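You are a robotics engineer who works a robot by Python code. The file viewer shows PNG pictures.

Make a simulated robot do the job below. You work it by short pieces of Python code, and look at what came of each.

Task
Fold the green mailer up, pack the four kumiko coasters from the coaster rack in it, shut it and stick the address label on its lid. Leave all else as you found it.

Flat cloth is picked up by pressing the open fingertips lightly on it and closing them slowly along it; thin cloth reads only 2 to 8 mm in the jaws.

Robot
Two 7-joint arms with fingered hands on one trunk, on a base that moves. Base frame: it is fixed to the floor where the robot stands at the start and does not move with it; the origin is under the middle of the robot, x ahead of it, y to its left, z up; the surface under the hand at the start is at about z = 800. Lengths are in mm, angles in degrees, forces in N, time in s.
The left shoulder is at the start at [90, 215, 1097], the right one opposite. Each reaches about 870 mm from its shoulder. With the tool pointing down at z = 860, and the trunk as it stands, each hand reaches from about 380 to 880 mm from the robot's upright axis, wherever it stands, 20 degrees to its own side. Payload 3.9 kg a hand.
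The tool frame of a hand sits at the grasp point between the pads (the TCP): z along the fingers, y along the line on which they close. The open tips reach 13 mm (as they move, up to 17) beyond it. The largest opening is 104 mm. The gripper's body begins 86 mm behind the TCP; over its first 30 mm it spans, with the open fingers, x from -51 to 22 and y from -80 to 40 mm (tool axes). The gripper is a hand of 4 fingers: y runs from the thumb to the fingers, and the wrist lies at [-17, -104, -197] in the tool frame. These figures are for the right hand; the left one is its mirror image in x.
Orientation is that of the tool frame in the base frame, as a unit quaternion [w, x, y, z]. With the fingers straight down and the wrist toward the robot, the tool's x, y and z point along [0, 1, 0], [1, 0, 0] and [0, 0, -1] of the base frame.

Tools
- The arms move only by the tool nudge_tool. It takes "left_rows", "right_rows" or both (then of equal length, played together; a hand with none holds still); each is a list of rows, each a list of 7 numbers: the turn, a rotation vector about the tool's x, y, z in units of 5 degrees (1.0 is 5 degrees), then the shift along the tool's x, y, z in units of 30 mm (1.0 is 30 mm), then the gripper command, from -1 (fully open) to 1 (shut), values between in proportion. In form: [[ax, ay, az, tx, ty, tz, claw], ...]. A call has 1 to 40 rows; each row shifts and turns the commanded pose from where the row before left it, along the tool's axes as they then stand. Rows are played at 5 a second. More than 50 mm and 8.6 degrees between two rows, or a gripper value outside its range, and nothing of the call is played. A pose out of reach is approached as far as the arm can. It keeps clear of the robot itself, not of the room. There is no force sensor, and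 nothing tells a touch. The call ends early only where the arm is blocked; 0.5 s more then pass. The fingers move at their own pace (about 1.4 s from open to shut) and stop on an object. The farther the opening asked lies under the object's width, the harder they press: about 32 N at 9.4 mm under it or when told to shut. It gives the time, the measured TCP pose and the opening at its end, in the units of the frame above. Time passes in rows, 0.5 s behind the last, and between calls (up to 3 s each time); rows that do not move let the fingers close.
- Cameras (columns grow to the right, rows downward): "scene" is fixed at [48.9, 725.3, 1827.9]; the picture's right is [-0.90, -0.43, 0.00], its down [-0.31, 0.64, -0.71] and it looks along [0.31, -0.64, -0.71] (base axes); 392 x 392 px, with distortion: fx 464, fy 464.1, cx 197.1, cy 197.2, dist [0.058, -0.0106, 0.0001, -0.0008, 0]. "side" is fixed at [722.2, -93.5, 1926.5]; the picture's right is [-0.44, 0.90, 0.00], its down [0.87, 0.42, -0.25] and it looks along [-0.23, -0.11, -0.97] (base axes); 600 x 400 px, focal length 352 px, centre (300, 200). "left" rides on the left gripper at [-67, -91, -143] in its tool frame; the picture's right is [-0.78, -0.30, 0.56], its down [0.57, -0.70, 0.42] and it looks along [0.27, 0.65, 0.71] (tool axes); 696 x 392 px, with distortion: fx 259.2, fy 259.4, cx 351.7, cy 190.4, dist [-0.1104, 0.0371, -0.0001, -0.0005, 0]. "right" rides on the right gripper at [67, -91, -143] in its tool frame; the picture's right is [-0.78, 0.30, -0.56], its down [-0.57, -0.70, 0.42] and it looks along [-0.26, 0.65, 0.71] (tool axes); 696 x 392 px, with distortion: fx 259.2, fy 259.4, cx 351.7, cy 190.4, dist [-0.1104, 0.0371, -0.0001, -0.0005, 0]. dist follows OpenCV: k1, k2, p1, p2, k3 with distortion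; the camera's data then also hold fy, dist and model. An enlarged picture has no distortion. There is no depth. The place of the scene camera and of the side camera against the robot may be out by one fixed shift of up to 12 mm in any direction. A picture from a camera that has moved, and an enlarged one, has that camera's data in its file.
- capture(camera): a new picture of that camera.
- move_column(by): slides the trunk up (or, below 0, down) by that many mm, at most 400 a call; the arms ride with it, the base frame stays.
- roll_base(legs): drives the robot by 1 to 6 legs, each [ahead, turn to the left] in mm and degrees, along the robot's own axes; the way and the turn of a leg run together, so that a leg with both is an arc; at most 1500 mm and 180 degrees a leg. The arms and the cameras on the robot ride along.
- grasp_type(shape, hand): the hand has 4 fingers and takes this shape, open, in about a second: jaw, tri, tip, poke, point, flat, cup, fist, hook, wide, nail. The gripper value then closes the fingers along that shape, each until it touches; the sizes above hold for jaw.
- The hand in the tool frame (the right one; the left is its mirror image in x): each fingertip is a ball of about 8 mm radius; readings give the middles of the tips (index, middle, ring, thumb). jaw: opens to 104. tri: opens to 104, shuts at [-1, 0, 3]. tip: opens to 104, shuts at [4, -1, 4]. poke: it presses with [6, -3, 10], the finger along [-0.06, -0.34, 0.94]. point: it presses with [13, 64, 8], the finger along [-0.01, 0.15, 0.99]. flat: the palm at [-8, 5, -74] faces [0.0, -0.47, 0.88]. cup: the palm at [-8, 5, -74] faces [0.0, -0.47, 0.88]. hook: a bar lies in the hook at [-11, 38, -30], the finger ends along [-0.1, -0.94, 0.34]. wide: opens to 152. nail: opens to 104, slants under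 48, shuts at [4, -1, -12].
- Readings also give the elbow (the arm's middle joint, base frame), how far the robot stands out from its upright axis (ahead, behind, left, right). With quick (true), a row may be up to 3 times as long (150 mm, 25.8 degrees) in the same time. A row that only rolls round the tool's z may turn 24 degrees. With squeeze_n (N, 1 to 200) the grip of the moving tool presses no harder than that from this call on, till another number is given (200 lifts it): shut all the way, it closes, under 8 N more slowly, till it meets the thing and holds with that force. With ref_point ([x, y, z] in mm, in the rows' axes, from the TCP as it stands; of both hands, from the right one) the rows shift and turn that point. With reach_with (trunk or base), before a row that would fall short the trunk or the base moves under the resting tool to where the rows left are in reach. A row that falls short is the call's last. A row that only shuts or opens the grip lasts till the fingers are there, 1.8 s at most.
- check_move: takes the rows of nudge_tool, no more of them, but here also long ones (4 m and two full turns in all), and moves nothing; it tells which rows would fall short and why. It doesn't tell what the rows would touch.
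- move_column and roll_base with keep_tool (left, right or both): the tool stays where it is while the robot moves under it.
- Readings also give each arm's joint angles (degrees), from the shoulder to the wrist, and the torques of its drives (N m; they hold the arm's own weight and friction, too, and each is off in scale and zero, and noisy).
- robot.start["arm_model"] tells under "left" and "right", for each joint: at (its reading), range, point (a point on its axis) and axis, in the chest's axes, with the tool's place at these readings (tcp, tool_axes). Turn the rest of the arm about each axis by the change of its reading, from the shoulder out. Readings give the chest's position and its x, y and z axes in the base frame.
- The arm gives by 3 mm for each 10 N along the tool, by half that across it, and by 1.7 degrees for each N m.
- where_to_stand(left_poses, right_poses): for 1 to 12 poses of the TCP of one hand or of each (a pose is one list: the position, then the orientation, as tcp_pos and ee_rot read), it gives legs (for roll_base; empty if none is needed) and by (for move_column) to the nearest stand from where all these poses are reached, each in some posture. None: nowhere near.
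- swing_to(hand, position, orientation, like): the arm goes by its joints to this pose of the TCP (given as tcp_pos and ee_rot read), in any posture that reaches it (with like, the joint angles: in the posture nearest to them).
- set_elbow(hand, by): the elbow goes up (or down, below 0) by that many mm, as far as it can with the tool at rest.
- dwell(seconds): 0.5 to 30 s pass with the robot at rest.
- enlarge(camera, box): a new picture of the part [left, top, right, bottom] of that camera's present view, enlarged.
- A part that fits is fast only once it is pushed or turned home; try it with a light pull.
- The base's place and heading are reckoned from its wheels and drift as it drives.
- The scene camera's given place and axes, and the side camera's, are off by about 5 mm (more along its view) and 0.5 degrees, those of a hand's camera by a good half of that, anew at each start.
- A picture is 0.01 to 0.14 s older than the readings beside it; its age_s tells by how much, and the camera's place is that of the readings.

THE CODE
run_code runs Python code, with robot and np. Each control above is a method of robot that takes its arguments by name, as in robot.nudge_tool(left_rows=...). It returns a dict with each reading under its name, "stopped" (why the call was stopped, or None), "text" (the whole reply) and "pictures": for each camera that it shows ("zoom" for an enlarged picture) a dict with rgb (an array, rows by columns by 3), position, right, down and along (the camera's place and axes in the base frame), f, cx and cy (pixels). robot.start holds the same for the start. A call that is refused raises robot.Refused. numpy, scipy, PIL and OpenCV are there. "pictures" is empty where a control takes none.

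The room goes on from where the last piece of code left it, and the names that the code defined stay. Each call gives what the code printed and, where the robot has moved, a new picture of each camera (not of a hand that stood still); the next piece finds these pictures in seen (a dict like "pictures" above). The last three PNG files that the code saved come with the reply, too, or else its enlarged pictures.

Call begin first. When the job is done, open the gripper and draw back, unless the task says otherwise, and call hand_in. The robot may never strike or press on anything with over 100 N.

Request:
begin()

```text
The code runs in /workdir/runs/start0.
time_s: 0.0
left_tcp_pos: [603.4, -50.8, 1097.3]
left_ee_rot: [0.001, 0.707, 0.707, 0.0]
left_gripper_width: 103.8
left_shape: jaw
left_fingertips: [[-11.9, 59.3, 2.2], [11.4, 60.6, 4.1], [35.2, 60.2, -0.6], [0.0, -60.0, 1.1]]
left_joint angles: [106.2, 38.2, -65.4, 71.2, -105.1, 88.3, -125.0]
left_joint torques: [16.45, 4.77, 7.39, -2.94, 0.12, -0.84, 0.02]
left_elbow: [354.6, 262.1, 1206.4]
right_tcp_pos: [422.3, -434.9, 1004.6]
right_ee_rot: [0.0, 0.707, 0.707, -0.001]
right_gripper_width: 103.8
right_shape: jaw
right_fingertips: [[12.5, 59.2, 2.5], [-10.6, 60.8, 4.3], [-34.6, 58.7, 0.0], [0.8, -60.2, 0.8]]
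right_joint angles: [43.0, 146.7, -59.9, 118.3, -37.7, 37.1, 158.9]
right_joint torques: [2.79, 5.88, 9.89, -5.5, 0.82, -0.99, 0.03]
right_elbow: [-18.4, -413.0, 1274.0]
trunk travel left (down, up): [-525.0, 415.0]
robot x, y, heading: [0.3, -2.6, -0.0]
stands out: [682.0, 235.0, 335.0, 558.0]
chest position: [-0.4, 0.2, 1071.9]
chest axes: [[1.0, 0.0, -0.0002], [0.0, 1.0, 0.0001], [0.0002, -0.0001, 1.0]]
at 0 s; pictures: scene, right, left, side
```

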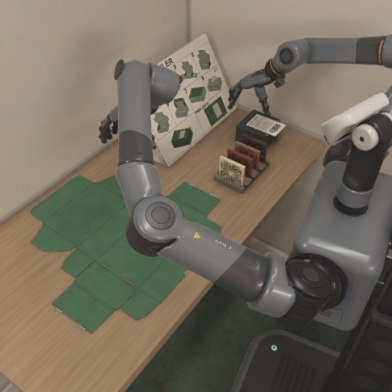

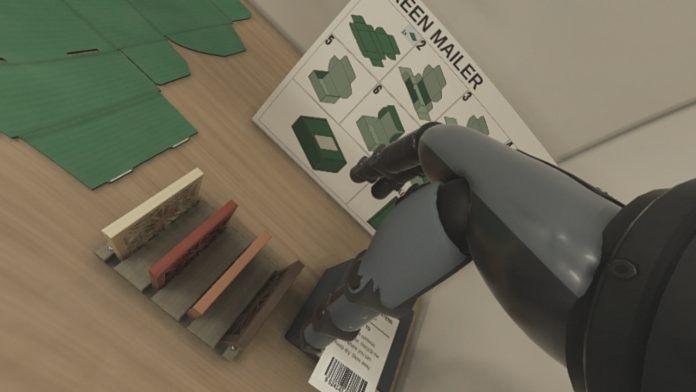

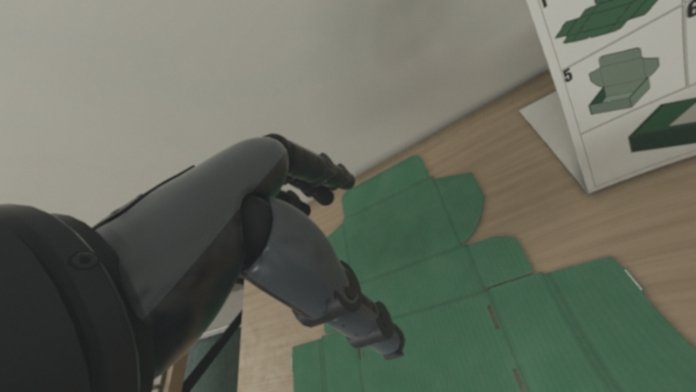

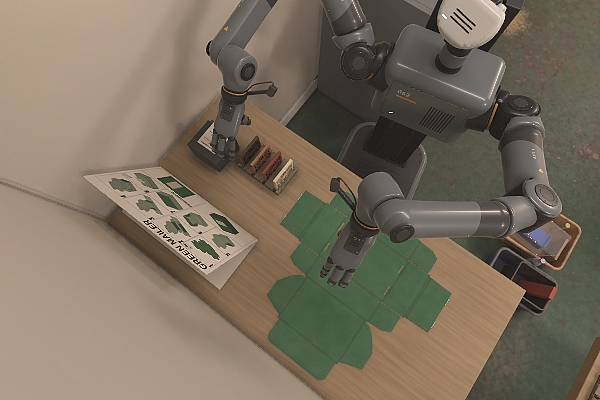

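```python
from PIL import Image
import json
print(robot.start.keys())
print(json.dumps(robot.start["arm_model"], default=str))
def save(p,name):
    Image.fromarray(np.asarray(p['rgb']).astype(np.uint8)).save(name)
r=robot.enlarge(camera='side',box=[80,150,260,290]); save(r['pictures']['zoom'],'a.png')
print({k:v for k,v in r['pictures']['zoom'].items() if k!='rgb'}, r['pictures']['zoom']['rgb'].shape)
r=robot.enlarge(camera='right',box=[250,0,520,240]); save(r['pictures']['zoom'],'b.png')
r=robot.enlarge(camera='side',box=[250,170,470,390]); save(r['pictures']['zoom'],'c.png')
```

```text
dict_keys(['stopped', 'text', 'time_s', 'left_tcp_pos', 'left_ee_rot', 'left_gripper_width', 'left_shape', 'left_fingertips', 'left_joint angles', 'left_joint torques', 'left_elbow', 'right_tcp_pos', 'right_ee_rot', 'right_gripper_width', 'right_shape', 'right_fingertips', 'right_joint angles', 'right_joint torques', 'right_elbow', 'trunk travel left (down, up)', 'robot x, y, heading', 'stands out', 'chest position', 'chest axes', 'pictures', 'arm_model'])
{"left": {"at": [106.22, 38.24, -65.35, 71.23, -105.08, 88.34, -124.96], "range": [[-66.0, 170.0], [-23.0, 147.0], [-147.0, 147.0], [2.0, 144.0], [-164.0, 164.0], [-115.0, 115.0], [-172.0, 172.0]], "point": [[69.8, 153.7, 0.1], [89.6, 215.4, 25.2], [167.3, 238.5, 56.0], [354.5, 263.9, 134.4], [429.7, 191.3, 177.5], [499.5, -33.8, 221.7], [532.6, -33.9, 177.8]], "axis": [[0.0, -0.9554, -0.2954], [-0.2795, -0.2836, 0.9173], [-0.896, -0.2662, -0.3553], [0.3979, -0.1264, -0.9087], [-0.4748, 0.8191, -0.3219], [0.6544, 0.5732, 0.4931], [-0.6019, 0.0002, 0.7986]], "slides": [false, false, false, false, false, false, false], "tcp": [603.9, -50.7, 25.2], "tool_axes": [[0.0, 1.0, -0.0002], [1.0, 0.0, 0.0001], [0.0001, -0.0002, -1.0]]}, "right":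 {"at": [42.99, 146.68, -59.88, 118.34, -37.7, 37.06, 158.93], "range": [[-66.0, 170.0], [-23.0, 147.0], [-147.0, 147.0], [2.0, 144.0], [-164.0, 164.0], [-115.0, 115.0], [-172.0, 172.0]], "point": [[69.8, -153.4, 0.1], [83.8, -221.3, 5.4], [46.2, -273.3, 63.7], [-17.1, -411.6, 200.5], [84.6, -458.9, 185.9], [317.6, -451.5, 130.0], [350.7, -451.5, 86.0]], "axis": [[0.0, -0.9553, 0.2957], [-0.7314, -0.2016, -0.6515], [-0.4337, -0.5997, 0.6725], [0.3685, 0.563, 0.7398], [0.9296, -0.2158, -0.2989], [0.2863, 0.9333, 0.2166], [0.6019, 0.0007, -0.7986]], "slides": [false, false, false, false, false, false, false], "tcp": [422.1, -434.6, -66.6], "tool_axes": [[-0.0008, 1.0, 0.0002], [1.0, 0.0008, 0.0001], [0.0001, 0.0002, -1.0]]}}
{'position': array([ 722.2,  -93.5, 1926.5]), 'right': array([-0.4355,  0.9002,  0.    ]), 'down': array([ 0.8712,  0.4215, -0.2516]), 'along': array([-0.2265, -0.1096, -0.9678]), 'f': 1007.1, 'cx': 671.4, 'cy': 142.9, 'age_s': 0.018} (400, 600, 3)
at 0 s; pictures: a.png, b.png, c.png
```

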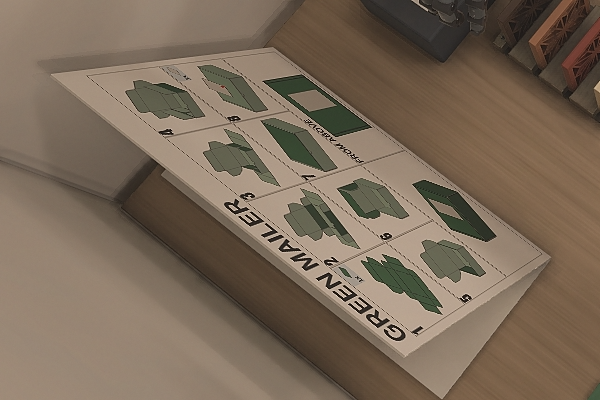

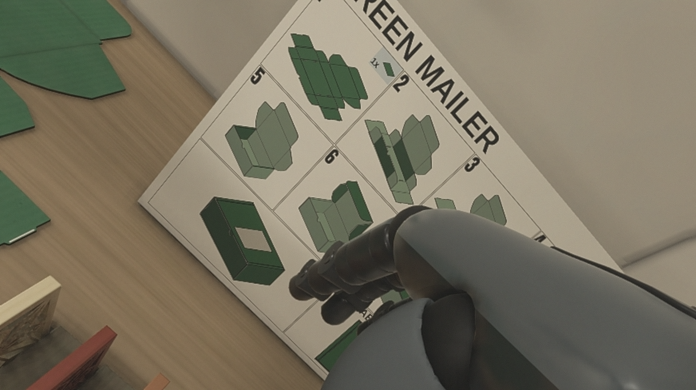

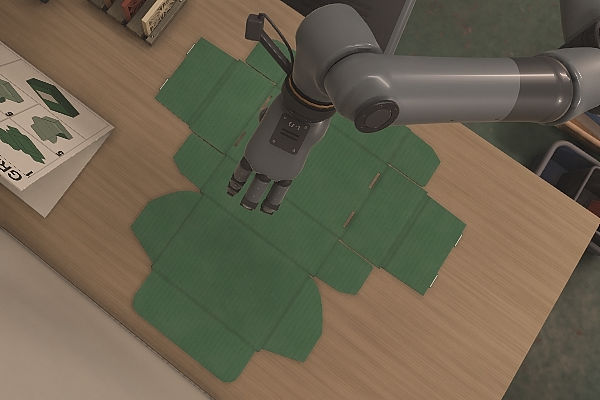

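```python
import numpy as np, cv2
from scipy.spatial.transform import Rotation as Rot, Slerp
np.set_printoptions(precision=1,suppress=True,linewidth=160)
r=robot.enlarge(camera='scene',box=[140,30,250,170]); save(r['pictures']['zoom'],'a.png')
r=robot.enlarge(camera='side',box=[90,160,180,240]); save(r['pictures']['zoom'],'b.png')
r=robot.enlarge(camera='side',box=[160,195,250,280]); save(r['pictures']['zoom'],'c.png')
print(r['text'])
print({k:v for k,v in robot.start['pictures']['right'].items() if k!='rgb'})
```

```text
4.71 times; it has an f, cx and cy of its own
{'position': array([ 332.2, -368. , 1147.5]), 'right': array([ 0.3, -0.8,  0.6]), 'down': array([-0.7, -0.6, -0.4]), 'along': array([ 0.6, -0.3, -0.7]), 'f': 259.2, 'cx': 351.7, 'cy': 190.4, 'fy': 259.4, 'dist': array([-0.1,  0. , -0. , -0. ,  0. ]), 'model': 'radial', 'age_s': 0.022}
at 0 s; pictures: a.png, b.png, c.png
```

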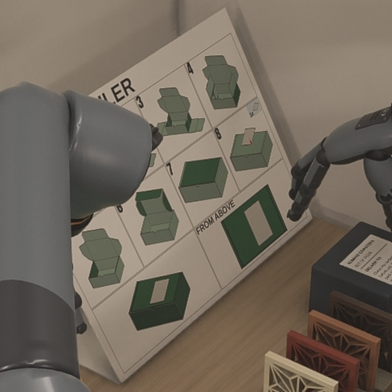

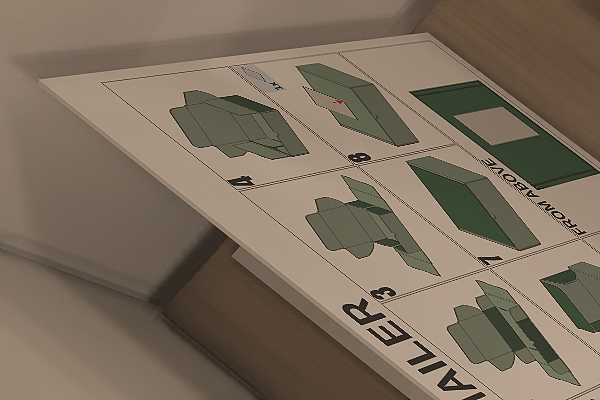

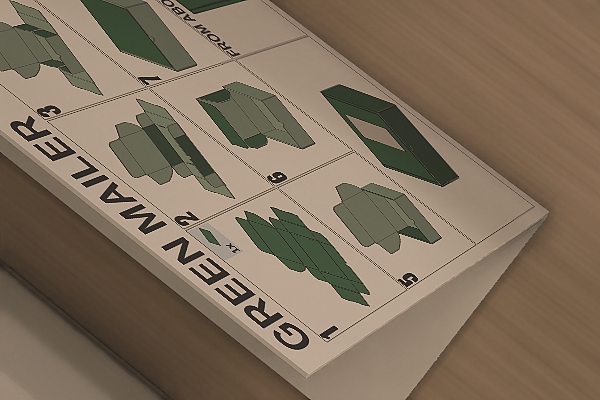

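```python
HELP = r'''
import numpy as np, cv2
from PIL import Image, ImageDraw
from scipy.spatial.transform import Rotation as Rot, Slerp
np.set_printoptions(precision=1,suppress=True,linewidth=160)
def save(p,name):
    a=p['rgb'] if isinstance(p,dict) else p
    Image.fromarray(np.asarray(a).astype(np.uint8)).save(name)
def q2R(q): return Rot.from_quat([q[1],q[2],q[3],q[0]]).as_matrix()
def R2q(R):
    q=Rot.from_matrix(R).as_quat(); return [float(q[3]),float(q[0]),float(q[1]),float(q[2])]
def camR(p):
    R=np.array([p['right'],p['down'],p['along']],float).T
    U,S,V=np.linalg.svd(R); return U@V
def Kd(p):
    K=np.array([[p['f'],0,p['cx']],[0,p.get('fy',p['f']),p['cy']],[0,0,1.]])
    d=np.array(p['dist'],float) if 'dist' in p and p['dist'] is not None else np.zeros(5)
    return K,d
def ray(p,uv):
    K,d=Kd(p)
    n=cv2.undistortPointsIter(np.array(uv,float).reshape(-1,1,2),K,d,None,None,(3,50,1e-9)).reshape(2)
    v=camR(p)@np.array([n[0],n[1],1.]); return np.array(p['position'],float),v/np.linalg.norm(v)
def onz(p,uv,z):
    o,v=ray(p,uv); return o+v*(z-o[2])/v[2]
def onplane(p,uv,p0,n):
    o,v=ray(p,uv); n=np.array(n,float); return o+v*((np.array(p0)-o)@n)/(v@n)
def proj(p,P):
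    K,d=Kd(p); P=np.array(P,float).reshape(-1,3)
    c=(P-np.array(p['position']))@camR(p)
    uv,_=cv2.projectPoints(c,np.zeros(3),np.zeros(3),K,d); return uv.reshape(-1,2)
def tri(obs):
    A=np.zeros((3,3));b=np.zeros(3);rs=[]
    for p,uv in obs:
        o,v=ray(p,uv);M=np.eye(3)-np.outer(v,v);A+=M;b+=M@o;rs.append((o,M))
    x=np.linalg.solve(A,b); return x,[float(np.linalg.norm(M@(x-o))) for o,M in rs]
def ortho(p,x0,x1,y0,y1,z,s=2.0,grid=None):
    # top view: picture up = +x, picture left = +y
    H=int((x1-x0)*s);W=int((y1-y0)*s)
    xs=x1-(np.arange(H)+.5)/s; ys=y1-(np.arange(W)+.5)/s
    X,Y=np.meshgrid(xs,ys,indexing='ij')
    P=np.stack([X,Y,np.full_like(X,z)],-1).reshape(-1,3)
    K,d=Kd(p); c=(P-np.array(p['position']))@camR(p)
    a=c[:,0]/c[:,2];b=c[:,1]/c[:,2];r2=a*a+b*b
    k=1+d[0]*r2+d[1]*r2*r2
    u=K[0,0]*(a*k+2*d[2]*a*b+d[3]*(r2+2*a*a))+K[0,2];v=K[1,1]*(b*k+d[2]*(r2+2*b*b)+2*d[3]*a*b)+K[1,2]
    u[c[:,2]<=0]=-10
    im=cv2.remap(np.asarray(p['rgb']).astype(np.uint8),u.reshape(H,W).astype(np.float32),v.reshape(H,W).astype(np.float32),cv2.INTER_CUBIC)
    if grid:
        im=Image.fromarray(im);D=ImageDraw.Draw(im,'RGBA')
        for x in np.arange(np.ceil(x0/grid)*grid,x1,grid):
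            D.line([(0,(x1-x)*s),(W,(x1-x)*s)],fill=(255,255,0,70));D.text((2,(x1-x)*s),str(int(x)),fill=(255,255,255,255))
        for y in np.arange(np.ceil(y0/grid)*grid,y1,grid):
            D.line([((y1-y)*s,0),((y1-y)*s,H)],fill=(255,255,0,70));D.text(((y1-y)*s+2,2),str(int(y)),fill=(255,255,255,255))
        im=np.array(im)
    return im
def bright(im,g=1.6):
    return np.clip(np.asarray(im).astype(float)*g,0,255).astype(np.uint8)
'''
open('h1.py','w').write(HELP); exec(HELP)
S=robot.start['pictures']['side']
for uv in [(258,240),(163,166),(222,287),(525,291),(222,91),(112,222)]:
    print(uv,onz(S,uv,800))
save(bright(ortho(S,200,900,-650,450,800,1.2,50),1.3),'a.png')
```

```text
(258, 240) [ 636.6 -284.6  800. ]
(163, 166) [ 553.5 -690.6  800. ]
(222, 287) [ 815.1 -317.4  800. ]
(525, 291) [417.3 532.4 800. ]
(222, 91) [ 216.5 -649.3  800. ]
(112, 222) [ 791.1 -738.8  800. ]
at 0 s; pictures: a.png
```

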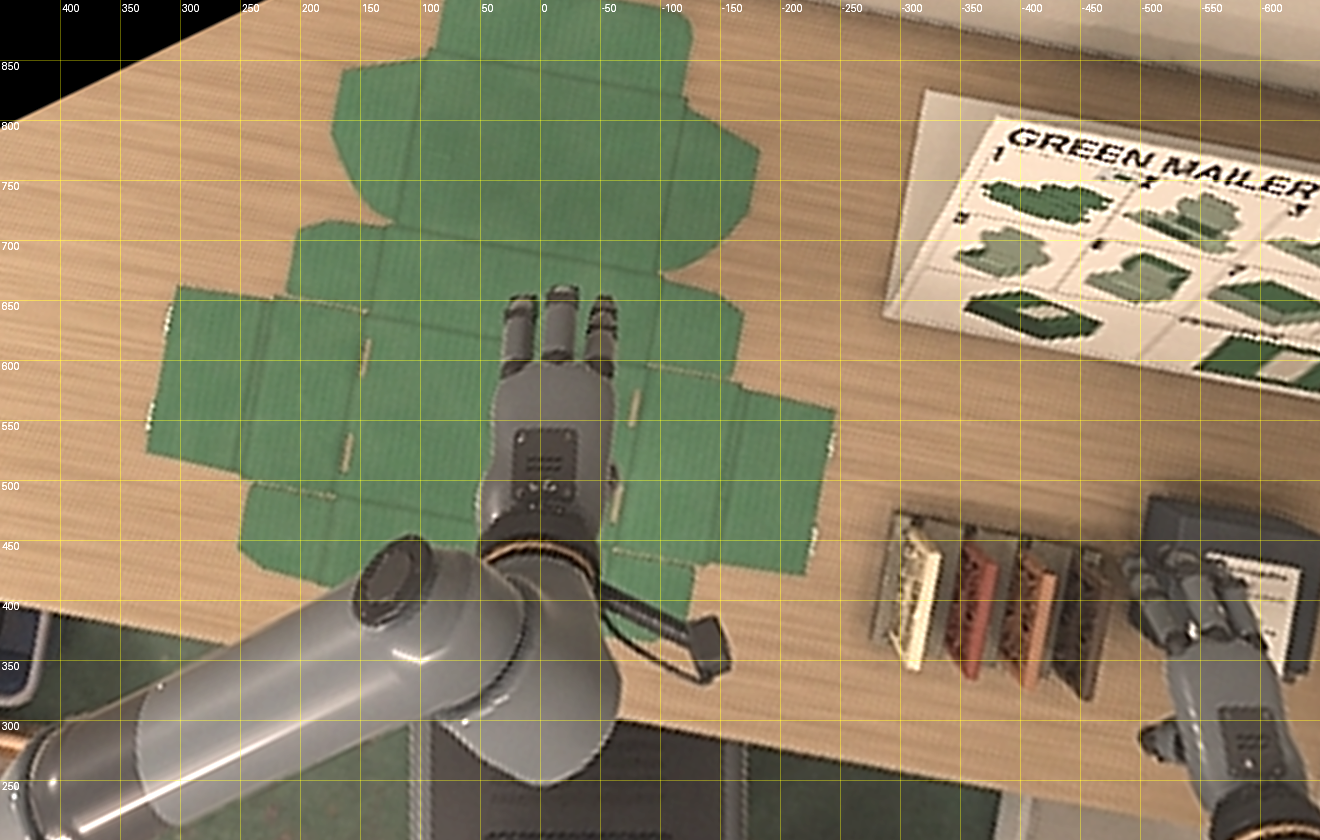

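```python
HELP2 = r'''
ST={}
def upd(r):
    for k,v in r.items():
        if k not in('pictures','text'): ST[k]=v
    return r
def meas(h): return np.array(ST[h+'_tcp_pos'],float), q2R(ST[h+'_ee_rot'])
CMD={}; CLAW={'left':-1.,'right':-1.}
def sync(h=None):
    for k in ([h] if h else ['left','right']): CMD[k]=meas(k)
def claw_of(w): return float(np.clip(1-2*w/104.,-1,1))
def interp(p0,R0,p1,R1,n):
    rv=Rot.from_matrix(R0.T@R1).as_rotvec()
    return [(p0+(p1-p0)*(i/n), R0@Rot.from_rotvec(rv*i/n).as_matrix()) for i in range(1,n+1)]
def nsteps(p0,R0,p1,R1,mm,deg):
    return max(1,int(np.ceil(max(np.linalg.norm(p1-p0)/mm,np.degrees(Rot.from_matrix(R0.T@R1).magnitude())/deg)-1e-6)))
def mkrows(start,poses,claws):
    p,R=start;rows=[]
    for (p1,R1),c in zip(poses,claws):
        rv=np.degrees(Rot.from_matrix(R.T@R1).as_rotvec())/5; t=R.T@(p1-p)/30
        rows.append([float(v) for v in list(rv)+list(t)]+[float(c)]); p,R=p1,R1
    return rows
def report(hs=('left','right')):
    for h in hs:
        p,R=meas(h);pc,Rc=CMD[h]
        print(' ',h,'pos',p,'err',p-pc,'roterr',np.degrees(Rot.from_matrix(R@Rc.T).as_rotvec()),'w',ST[h+'_gripper_width'],'q',np.round(ST[h+'_joint angles']).astype(int).tolist())
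def play(paths,verbose=True,**kw):
    # paths: hand -> list of (p,R,claw)
    n=max(len(v) for v in paths.values())
    paths={h:list(v)+[v[-1]]*(n-len(v)) for h,v in paths.items()}
    for i in range(0,n,40):
        a={}
        for h,v in paths.items():
            seg=v[i:i+40]
            a[h+'_rows']=mkrows(CMD[h],[(s[0],s[1]) for s in seg],[s[2] for s in seg])
        r=upd(robot.nudge_tool(**a,**kw))
        for h,v in paths.items():
            s=v[i:i+40][-1];CMD[h]=(s[0],s[1]);CLAW[h]=s[2]
        if r['stopped']:
            print('STOPPED',r['stopped']);report(paths.keys());
            for h in paths: sync(h)
            raise RuntimeError('stopped: '+str(r['stopped']))
    if verbose: report(paths.keys())
    return r
def plan(h,wps,mm=30,deg=7,start=None):
    # wps: list of (p,R,claw) with None = keep
    p,R=CMD[h] if start is None else start[:2];c=CLAW[h] if start is None else start[2];out=[]
    for w in wps:
        p1=p if w[0] is None else np.array(w[0],float);R1=R if len(w)<2 or w[1] is None else w[1]
        c1=c if len(w)<3 or w[2] is None else w[2]
        n=nsteps(p,R,p1,R1,mm,deg)
        out+=[(a,b,c1) for a,b in interp(p,R,p1,R1,n)];p,R,c=p1,R1,c1
    return out
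def go(h,p=None,R=None,c=None,mm=30,deg=7,**kw): return play({h:plan(h,[(p,R,c)],mm,deg)},**kw)
def via(h,wps,mm=30,deg=7,**kw): return play({h:plan(h,wps,mm,deg)},**kw)
def chk(h,wps,mm=45,deg=8):
    pl=plan(h,wps,mm,deg)
    if len(pl)>40: pl=plan(h,wps,150,25)
    r=robot.check_move(**{h+'_rows':mkrows(CMD[h],[(s[0],s[1]) for s in pl],[s[2] for s in pl])})
    return r['text']
def Rz(a): return Rot.from_euler('z',a,degrees=True).as_matrix()
def Ry(a): return Rot.from_euler('y',a,degrees=True).as_matrix()
def Rx(a): return Rot.from_euler('x',a,degrees=True).as_matrix()
RD=np.array([[0,1,0],[1,0,0],[0,0,-1.]]).T
def cap(c):
    r=robot.capture(camera=c); return r['pictures'][c]
def zoom(c,box):
    return robot.enlarge(camera=c,box=[int(round(b)) for b in box])['pictures']['zoom']
SZ={'side':(600,400),'scene':(392,392),'left':(696,392),'right':(696,392)}
def zoomat(c,P,fac=4,p=None):
    p=p or cap(c);u,v=proj(p,P)[0];W,H=SZ[c];w,h=W/fac/2,H/fac/2
    u=np.clip(u,w,W-w);v=np.clip(v,h,H-h)
    return zoom(c,[u-w,v-h,u+w,v+h])
'''
open('h2.py','w').write(HELP2); exec(HELP2)
upd(robot.start); sync()
print(chk('left',[((480,330,1100),RD)]))
r=go('left',(480,330,1100),RD)
print(r['text'])
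```

```text
every row is in reach
left fingertips at the last pose, as now bent (base frame): [[540.0, 318.0, 1098.0], [541.0, 341.0, 1097.0], [541.0, 365.0, 1101.0], [421.0, 330.0, 1100.0]]
  left pos [ 479.4  331.  1102.3] err [-0.6  1.   2.3] roterr [-0.2  0.  -0. ] w 103.8 q [78, 114, -54, 108, -75, 73, -160]
time_s: 3.3
left_tcp_pos: [479.4, 331.0, 1102.3]
left_ee_rot: [0.001, 0.707, 0.707, -0.001]
left_gripper_width: 103.8
left_shape: jaw
left_fingertips: [[-11.9, 59.3, 2.2], [11.4, 60.6, 4.1], [35.2, 60.2, -0.6], [0.0, -60.0, 1.1]]
left_joint angles: [78.4, 114.1, -53.6, 108.4, -75.2, 73.0, -160.0]
left_joint torques: [5.87, 2.62, 6.96, -4.53, 0.52, -1.09, -0.01]
left_elbow: [82.4, 490.2, 1189.9]
right_tcp_pos: [422.2, -434.7, 1004.7]
right_ee_rot: [0.0, 0.707, 0.707, -0.001]
right_gripper_width: 103.8
right_shape: jaw
right_fingertips: [[12.5, 59.2, 2.5], [-10.6, 60.8, 4.3], [-34.6, 58.7, 0.0], [0.8, -60.2, 0.8]]
right_joint angles: [43.0, 146.6, -59.9, 118.3, -37.7, 37.1, 158.9]
right_joint torques: [2.64, 6.1, 9.95, -5.35, 0.79, -1.09, 0.05]
right_elbow: [-18.4, -413.0, 1274.0]
left joints allow a turn about the tool's z of: [0.0, -60.0]
trunk travel left (down, up): [-525.0, 415.0]
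robot x, y, heading: [0.3, -2.6, -0.0]
stands out: [557.0, 235.0, 562.0, 558.0]
chest position: [-0.7, 0.6, 1071.9]
chest axes: [[1.0, 0.0001, 0.0001], [-0.0001, 1.0, -0.0002], [-0.0001, 0.0002, 1.0]]
at 3 s; pictures: scene, left, side
```

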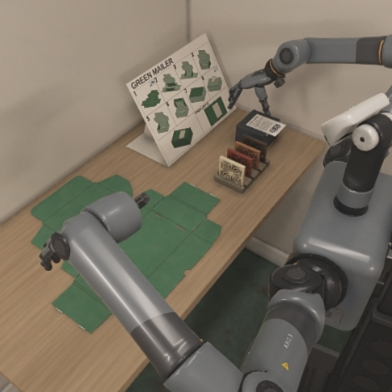

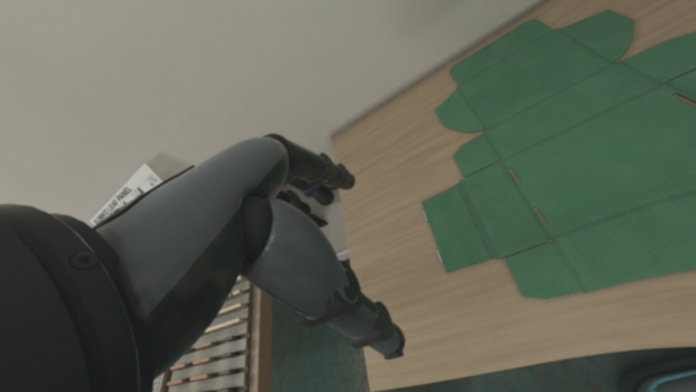

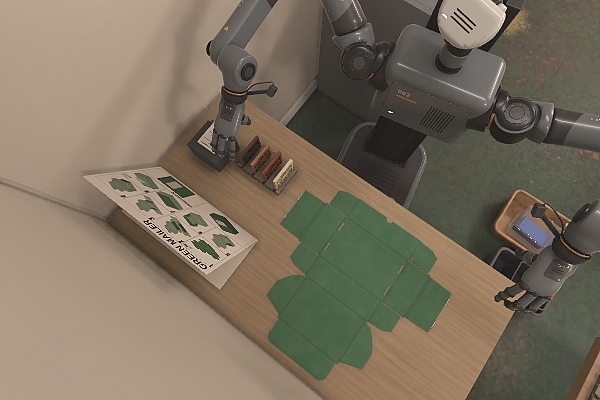

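```python
z=zoom('side',[240,180,480,390]); Z0=z
save(bright(ortho(z,330,950,-280,360,800,1.6,50),1.3),'a.png')
z=zoom('scene',[125,40,215,130]); save(cv2.resize(bright(z['rgb'],1.4),None,fx=2.3,fy=2.3,interpolation=cv2.INTER_CUBIC),'b.png')
z=zoom('scene',[150,70,240,160]); save(cv2.resize(bright(z['rgb'],1.4),None,fx=2.3,fy=2.3,interpolation=cv2.INTER_CUBIC),'c.png')
```

```text
at 3 s; pictures: a.png, b.png, c.png
```

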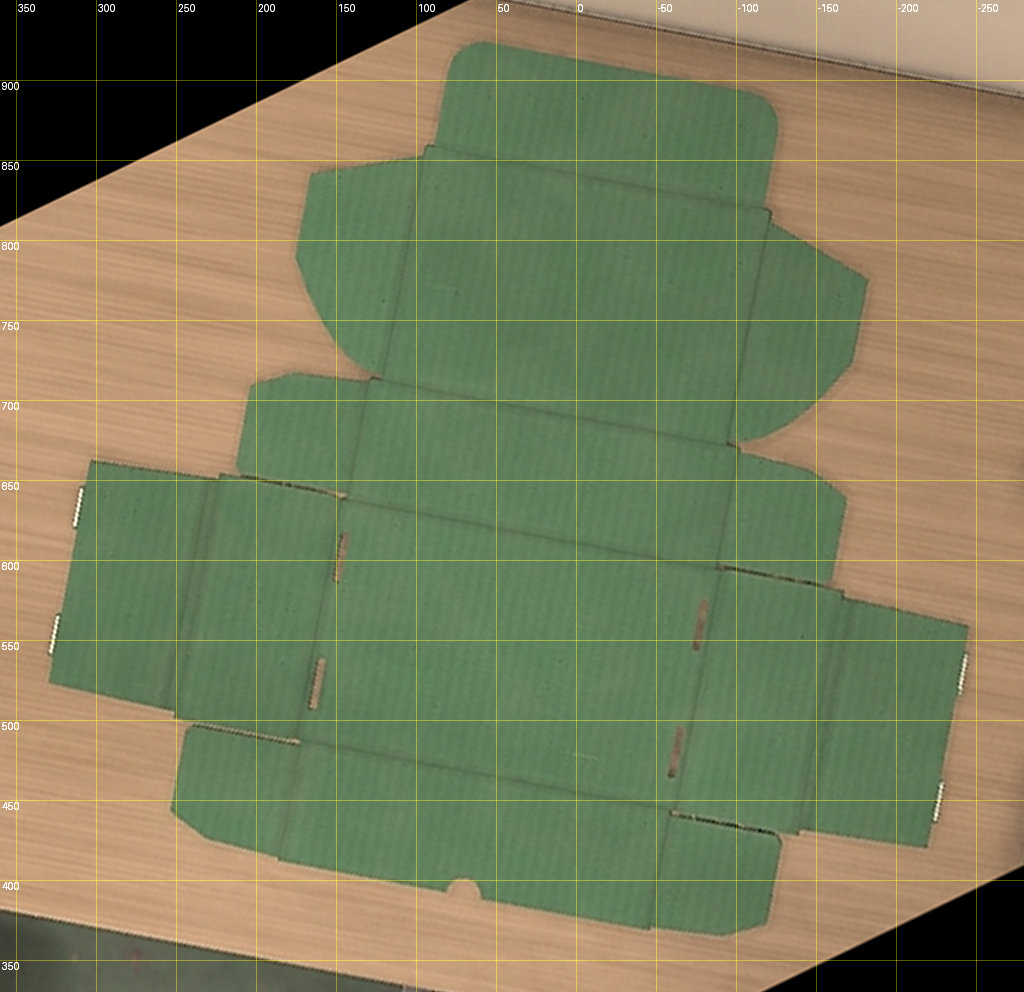

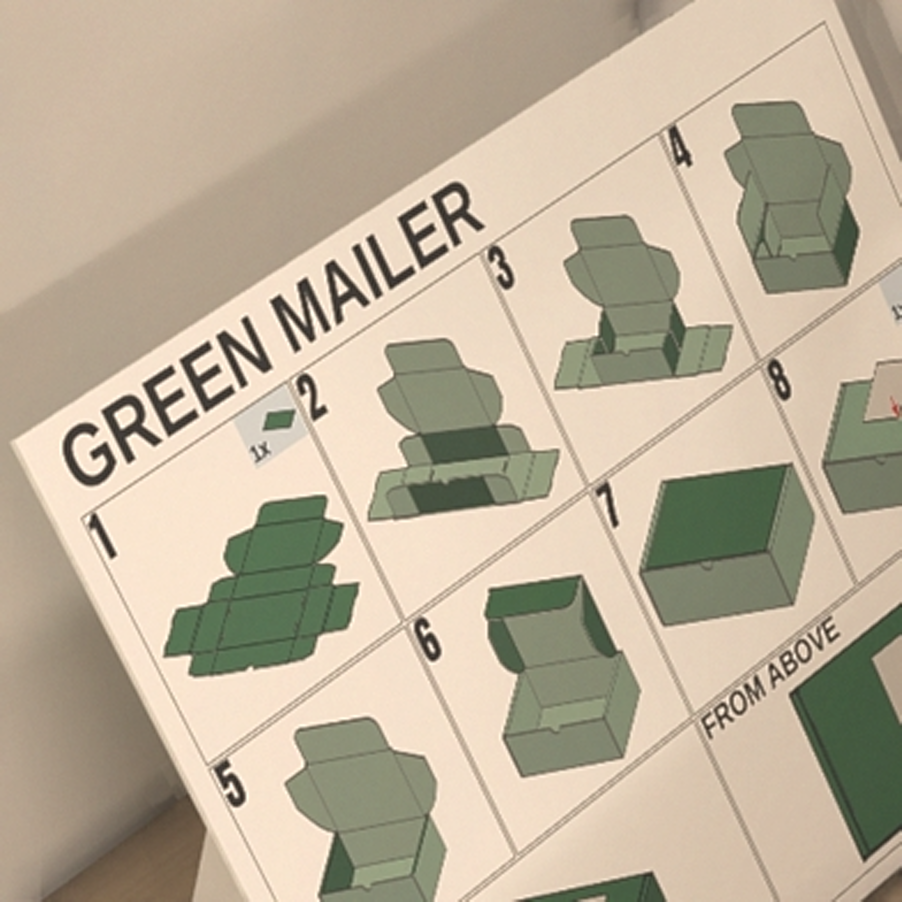

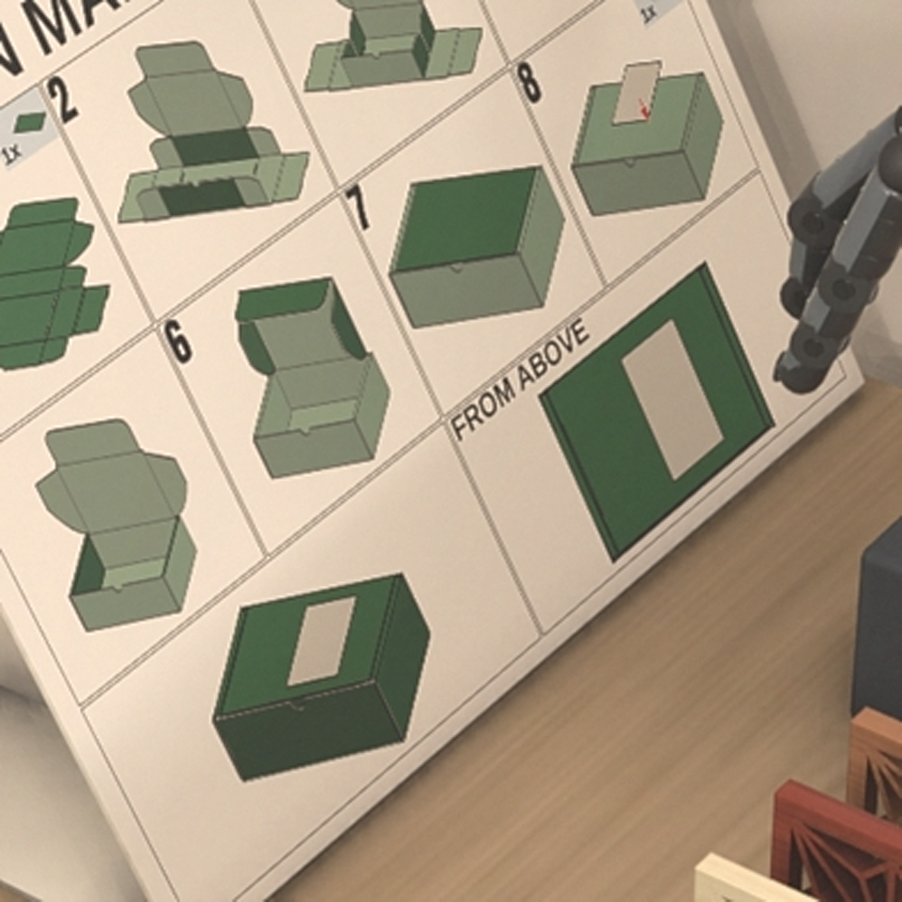

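```python
L1=cap('left'); 
L1z=zoom('left',[400,130,640,310]); save(bright(L1z['rgb']),'a.png')
go('left',(480,330,930),Rz(-10.6)@RD)
L2=cap('left')
L2z=zoom('left',[380,60,696,260]); save(bright(L2z['rgb']),'b.png')
save(bright(ortho(L1,330,950,-280,360,800,1.6,50),1.5),'c.png')
```

```text
  left pos [480.2 333.  929.2] err [ 0.2  3.  -0.8] roterr [0.4 0.3 0.1] w 103.8 q [64, 118, -68, 119, -76, 42, -172]
at 5 s; pictures: scene, left, side, a.png, b.png, c.png
```

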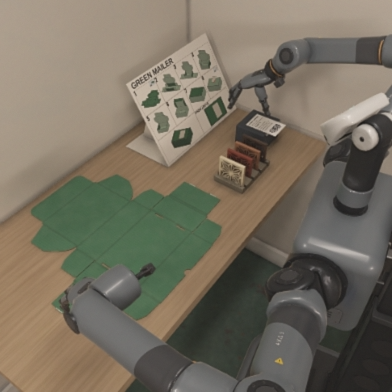

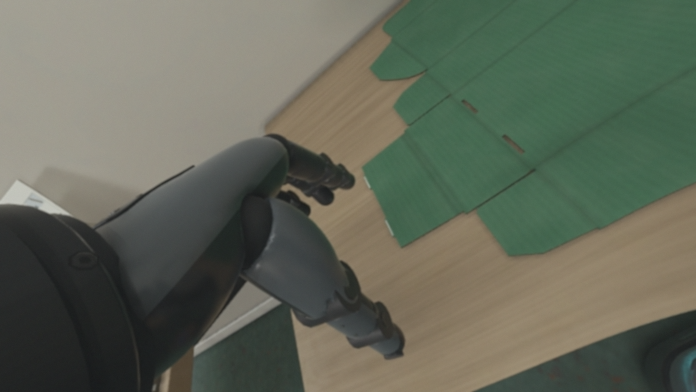

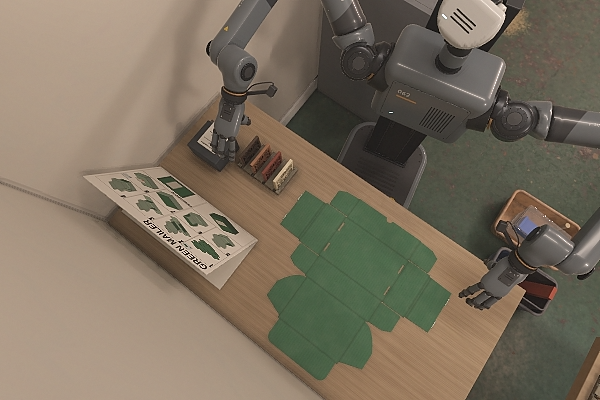

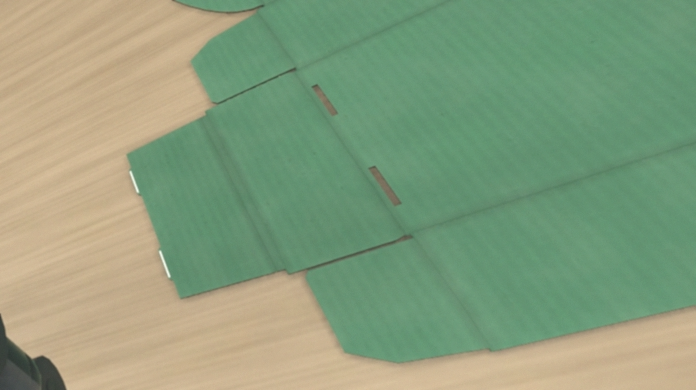

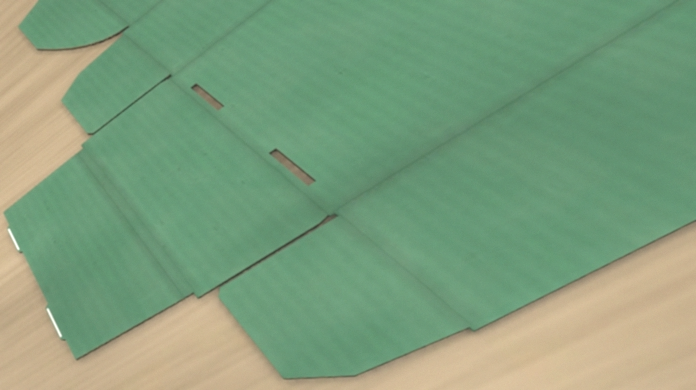

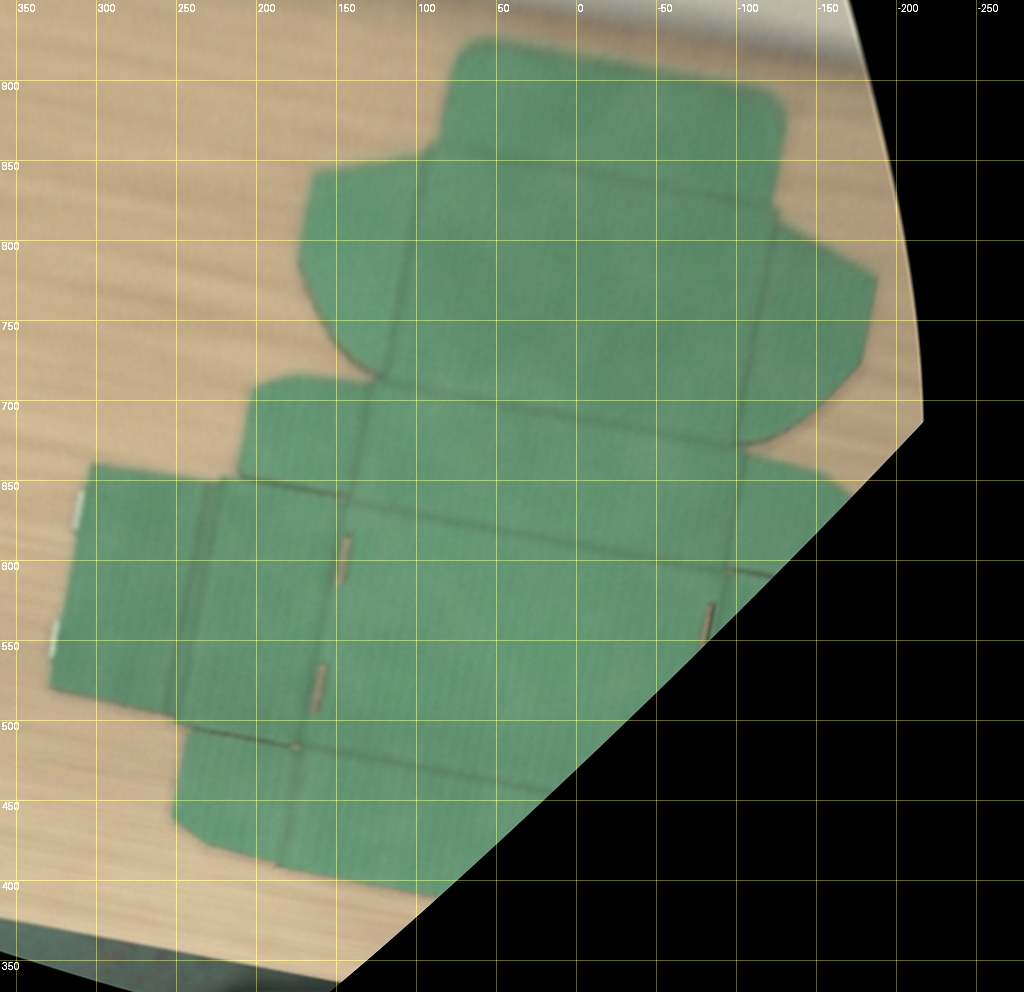

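```python
for a,b in [((181,298),(77,359)),((127,154),(4,213)),((345,352),(283,378)),((401,363),(357,375)),((492,351),(473,330)),((402,204),(316,181)),((318,85),(197,84)),((192,62),(62,101)),((288,274),(198,298))]:
    print(tri([(L1z,a),(L2z,b)]))
go('left',(470,380,850),Rz(0)@RD)
L3=cap('left')
za=zoomat('left',(505,270,803),4,L3); save(bright(za['rgb']),'a.png')
zb=zoomat('left',(750,170,803),4,L3); save(bright(zb['rgb']),'b.png')
zc=zoomat('left',(430,200,803),4,L3); save(bright(zc['rgb']),'c.png')
```

```text
(array([518.8, 329.6, 800.5]), [0.8855155396169996, 0.8855155396171])
(array([658.8, 303.6, 800.3]), [1.2003477618957796, 1.2003477618958376])
(array([439.8, 253.1, 792.7]), [0.7123778308230261, 0.7123778308230749])
(array([421.7, 229.3, 790.9]), [0.5904197436181357, 0.5904197436182462])
(array([408.1, 184.3, 793.4]), [0.3161704939987957, 0.31617049399871183])
(array([502.6, 161.6, 799.7]), [0.5396505031872654, 0.5396505031873028])
(array([612.5, 141.3, 801.7]), [0.7056326933937213, 0.7056326933939243])
(array([703.2, 203. , 802.9]), [1.1900412247290908, 1.1900412247290184])
(array([498.1, 251.7, 796.9]), [0.5623421060116124, 0.5623421060115988])
  left pos [471.7 379.  851.4] err [ 1.7 -1.   1.4] roterr [0.2 0.2 0. ] w 103.8 q [61, 118, -79, 118, -90, 32, -159]
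at 6 s; pictures: scene, left, side, a.png, b.png, c.png
```

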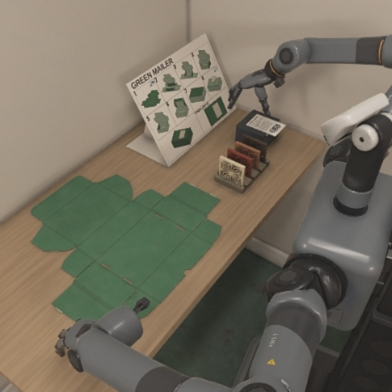

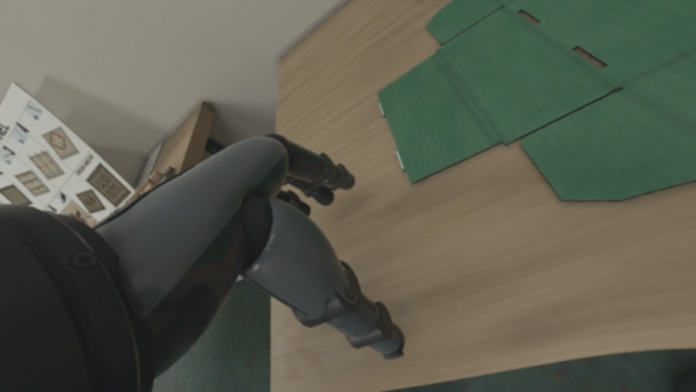

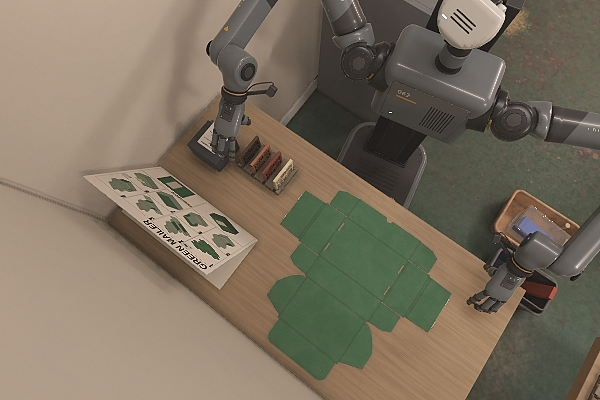

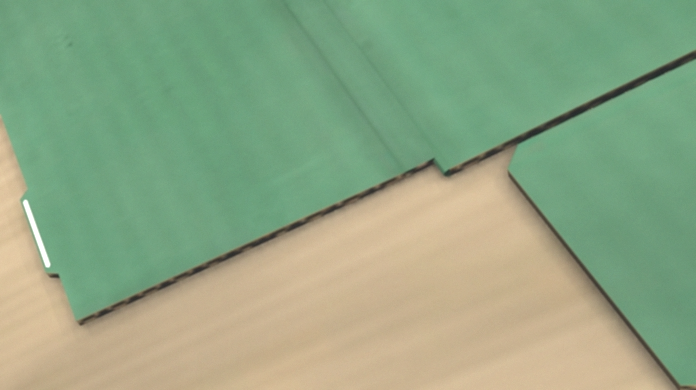

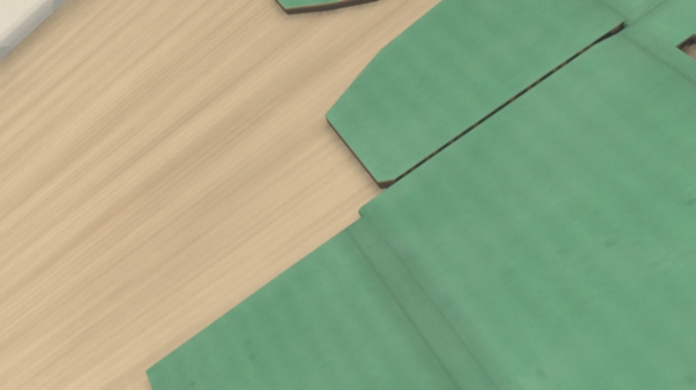

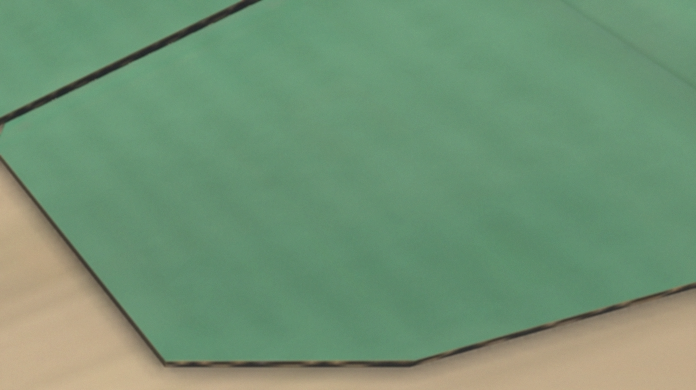

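```python
upd(robot.dwell(seconds=1)); report()
r=go('left'); r=go('left')
for a,b,(p,c) in [((181,298),(77,359),(za,(80,320))),((127,154),(4,213),(zb,(146,371))),((345,352),(283,378),(zc,(166,361))),((401,363),(357,375),(zc,(417,360))),((192,62),(62,101),(zb,(326,117))),((288,274),(198,298),(za,(446,171)))]:
    print(tri([(L1z,a),(L2z,b),(p,c)]), tri([(L2z,b),(p,c)]))
print(L3['position'],za['position'],za['f'],za['cx'],za['cy'])
```

```text
left pos [471.7 378.8 851.9] err [ 1.7 -1.2  1.9] roterr [0.2 0.2 0. ] w 103.8 q [61, 118, -79, 118, -90, 32, -159]
  right pos [ 422.4 -434.8 1004.5] err [ 0.1  0.1 -0.1] roterr [0. 0. 0.] w 103.8 q [43, 147, -60, 118, -38, 37, 159]
  left pos [471.6 378.8 851.9] err [ 1.6 -1.2  1.9] roterr [0.2 0.2 0. ] w 103.8 q [61, 118, -79, 118, -90, 32, -159]
  left pos [471.6 378.9 851.9] err [ 1.6 -1.1  1.9] roterr [0.2 0.2 0. ] w 103.8 q [61, 118, -79, 118, -90, 32, -159]
(array([518.3, 329.1, 801.5]), [0.6399953037960981, 1.1580520445243943, 0.5669997182588271]) (array([515.6, 328.8, 805.8]), [0.731567416788816, 0.7315674167889944])
(array([656.6, 303.2, 803.3]), [1.149866737956517, 1.434271974793594, 0.38782547421672536]) (array([650.7, 303.6, 808. ]), [0.4912501386317805, 0.49125013863160477])
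(array([437.8, 253.4, 802.9]), [0.7566153126372396, 1.3381227433906084, 1.0160717152600574]) (array([435.8, 255.1, 809.9]), [0.8094557947929327, 0.8094557947929139])
(array([420.2, 230.5, 802.7]), [0.758443076263815, 1.2292710105365692, 0.602542519900849]) (array([419. , 232.8, 809. ]), [0.4531171410649484, 0.4531171410648567])
(array([701.8, 203.3, 804.6]), [1.1861081099974449, 1.2688750860066405, 0.23694006739483753]) (array([697.7, 205.1, 807.5]), [0.47498352813328476, 0.47498352813350037])
(array([495.8, 251.6, 803.3]), [0.6405156048316505, 1.2538569188990776, 1.0877816502171018]) (array([492.3, 253.1, 809.5]), [0.8058801917794179, 0.8058801917791928])
[380.7 312.4 993.6] [380.7 312.4 993.6] 948.9 -140.7 345.7
at 8 s; pictures: scene, side
```

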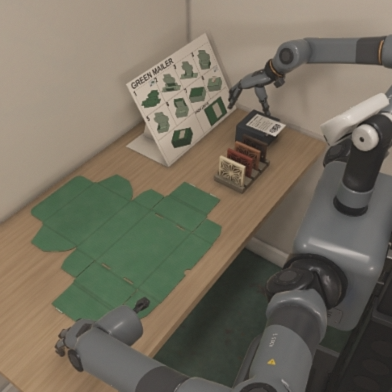

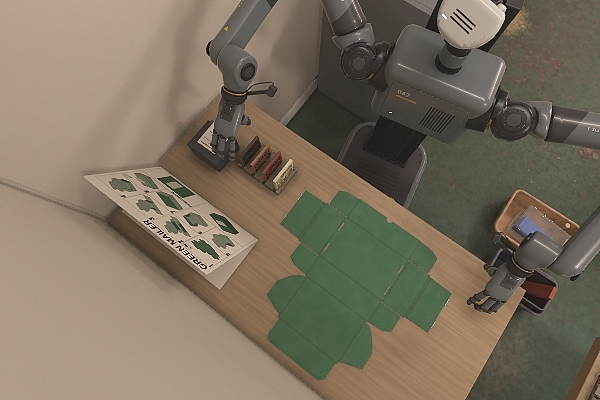

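```python
go('left',(520,330,950),RD)
ims=[]
for sh in ['nail','poke','point','flat','tip','hook']:
    r=upd(robot.grasp_type(shape=sh,hand='left'))
    print(sh,ST['left_gripper_width'],ST['left_fingertips'])
    CLAW['left']=-1
    a=zoomat('scene',(500,330,1000),4)['rgb']; b=cap('left')['rgb'][:,60:500]
    ims.append(np.hstack([a,b]))
save(bright(np.vstack([np.hstack(ims[0:2]),np.hstack(ims[2:4]),np.hstack(ims[4:6])]),1.5),'a.png')
print(r['text'])
```

```text
left pos [521.1 330.1 952.6] err [1.1 0.1 2.6] roterr [0.2 0.2 0. ] w 103.8 q [70, 109, -66, 112, -87, 53, -154]
nail 98.2 [[-12.3, 57.8, 2.8], [11.0, -2.8, -40.9], [30.0, -7.7, -48.3], [0.0, -60.0, 1.1]]
poke 0.1 [[-6.0, -6.3, 0.3], [11.0, -2.8, -40.9], [30.4, -6.1, -48.7], [-18.6, 3.4, -34.8]]
point 0.1 [[-12.6, 64.7, -1.3], [11.0, -7.1, -53.3], [29.8, -9.6, -57.4], [-21.2, 33.4, -28.5]]
flat 96.0 [[-16.2, 94.2, -22.3], [10.5, 98.8, -13.3], [38.8, 87.9, -14.9], [-42.9, 54.3, -45.7]]
tip 98.8 [[-13.3, 62.1, 2.3], [11.2, -2.6, -40.7], [29.8, -6.4, -49.6], [-11.1, -51.4, 4.6]]
hook 39.9 [[-9.4, 33.3, -16.5], [12.0, 39.1, -8.4], [32.8, 34.6, -13.1], [-48.9, 49.3, -42.5]]
time_s: 16.8
left_tcp_pos: [521.3, 330.0, 952.4]
left_ee_rot: [-0.002, 0.707, 0.707, 0.0]
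left_gripper_width: 39.9
left_shape: hook
left_fingertips: [[-9.4, 33.3, -16.5], [12.0, 39.1, -8.4], [32.8, 34.6, -13.1], [-48.9, 49.3, -42.5]]
left_joint angles: [69.5, 109.2, -66.3, 112.4, -87.4, 52.6, -154.1]
left_joint torques: [8.11, 5.44, 8.05, -3.35, 0.59, -1.05, 0.03]
left_elbow: [109.6, 492.9, 1173.8]
right_tcp_pos: [422.2, -434.7, 1004.6]
right_ee_rot: [0.0, 0.707, 0.707, -0.001]
right_gripper_width: 103.8
right_shape: jaw
right_fingertips: [[12.5, 59.2, 2.5], [-10.6, 60.8, 4.3], [-34.6, 58.7, 0.0], [0.8, -60.2, 0.8]]
right_joint angles: [43.0, 146.7, -59.8, 118.3, -37.7, 37.2, 158.9]
right_joint torques: [2.83, 5.86, 9.9, -5.54, 0.85, -0.99, 0.03]
right_elbow: [-16.2, -410.7, 1270.0]
trunk travel left (down, up): [-525.0, 415.0]
robot x, y, heading: [0.3, -2.6, -0.0]
stands out: [600.0, 235.0, 567.0, 558.0]
chest position: [1.1, 0.5, 1071.2]
chest axes: [[1.0, 0.0, -0.0001], [0.0, 1.0, 0.0], [0.0001, 0.0, 1.0]]
at 17 s; pictures: scene, left, side, a.png
```

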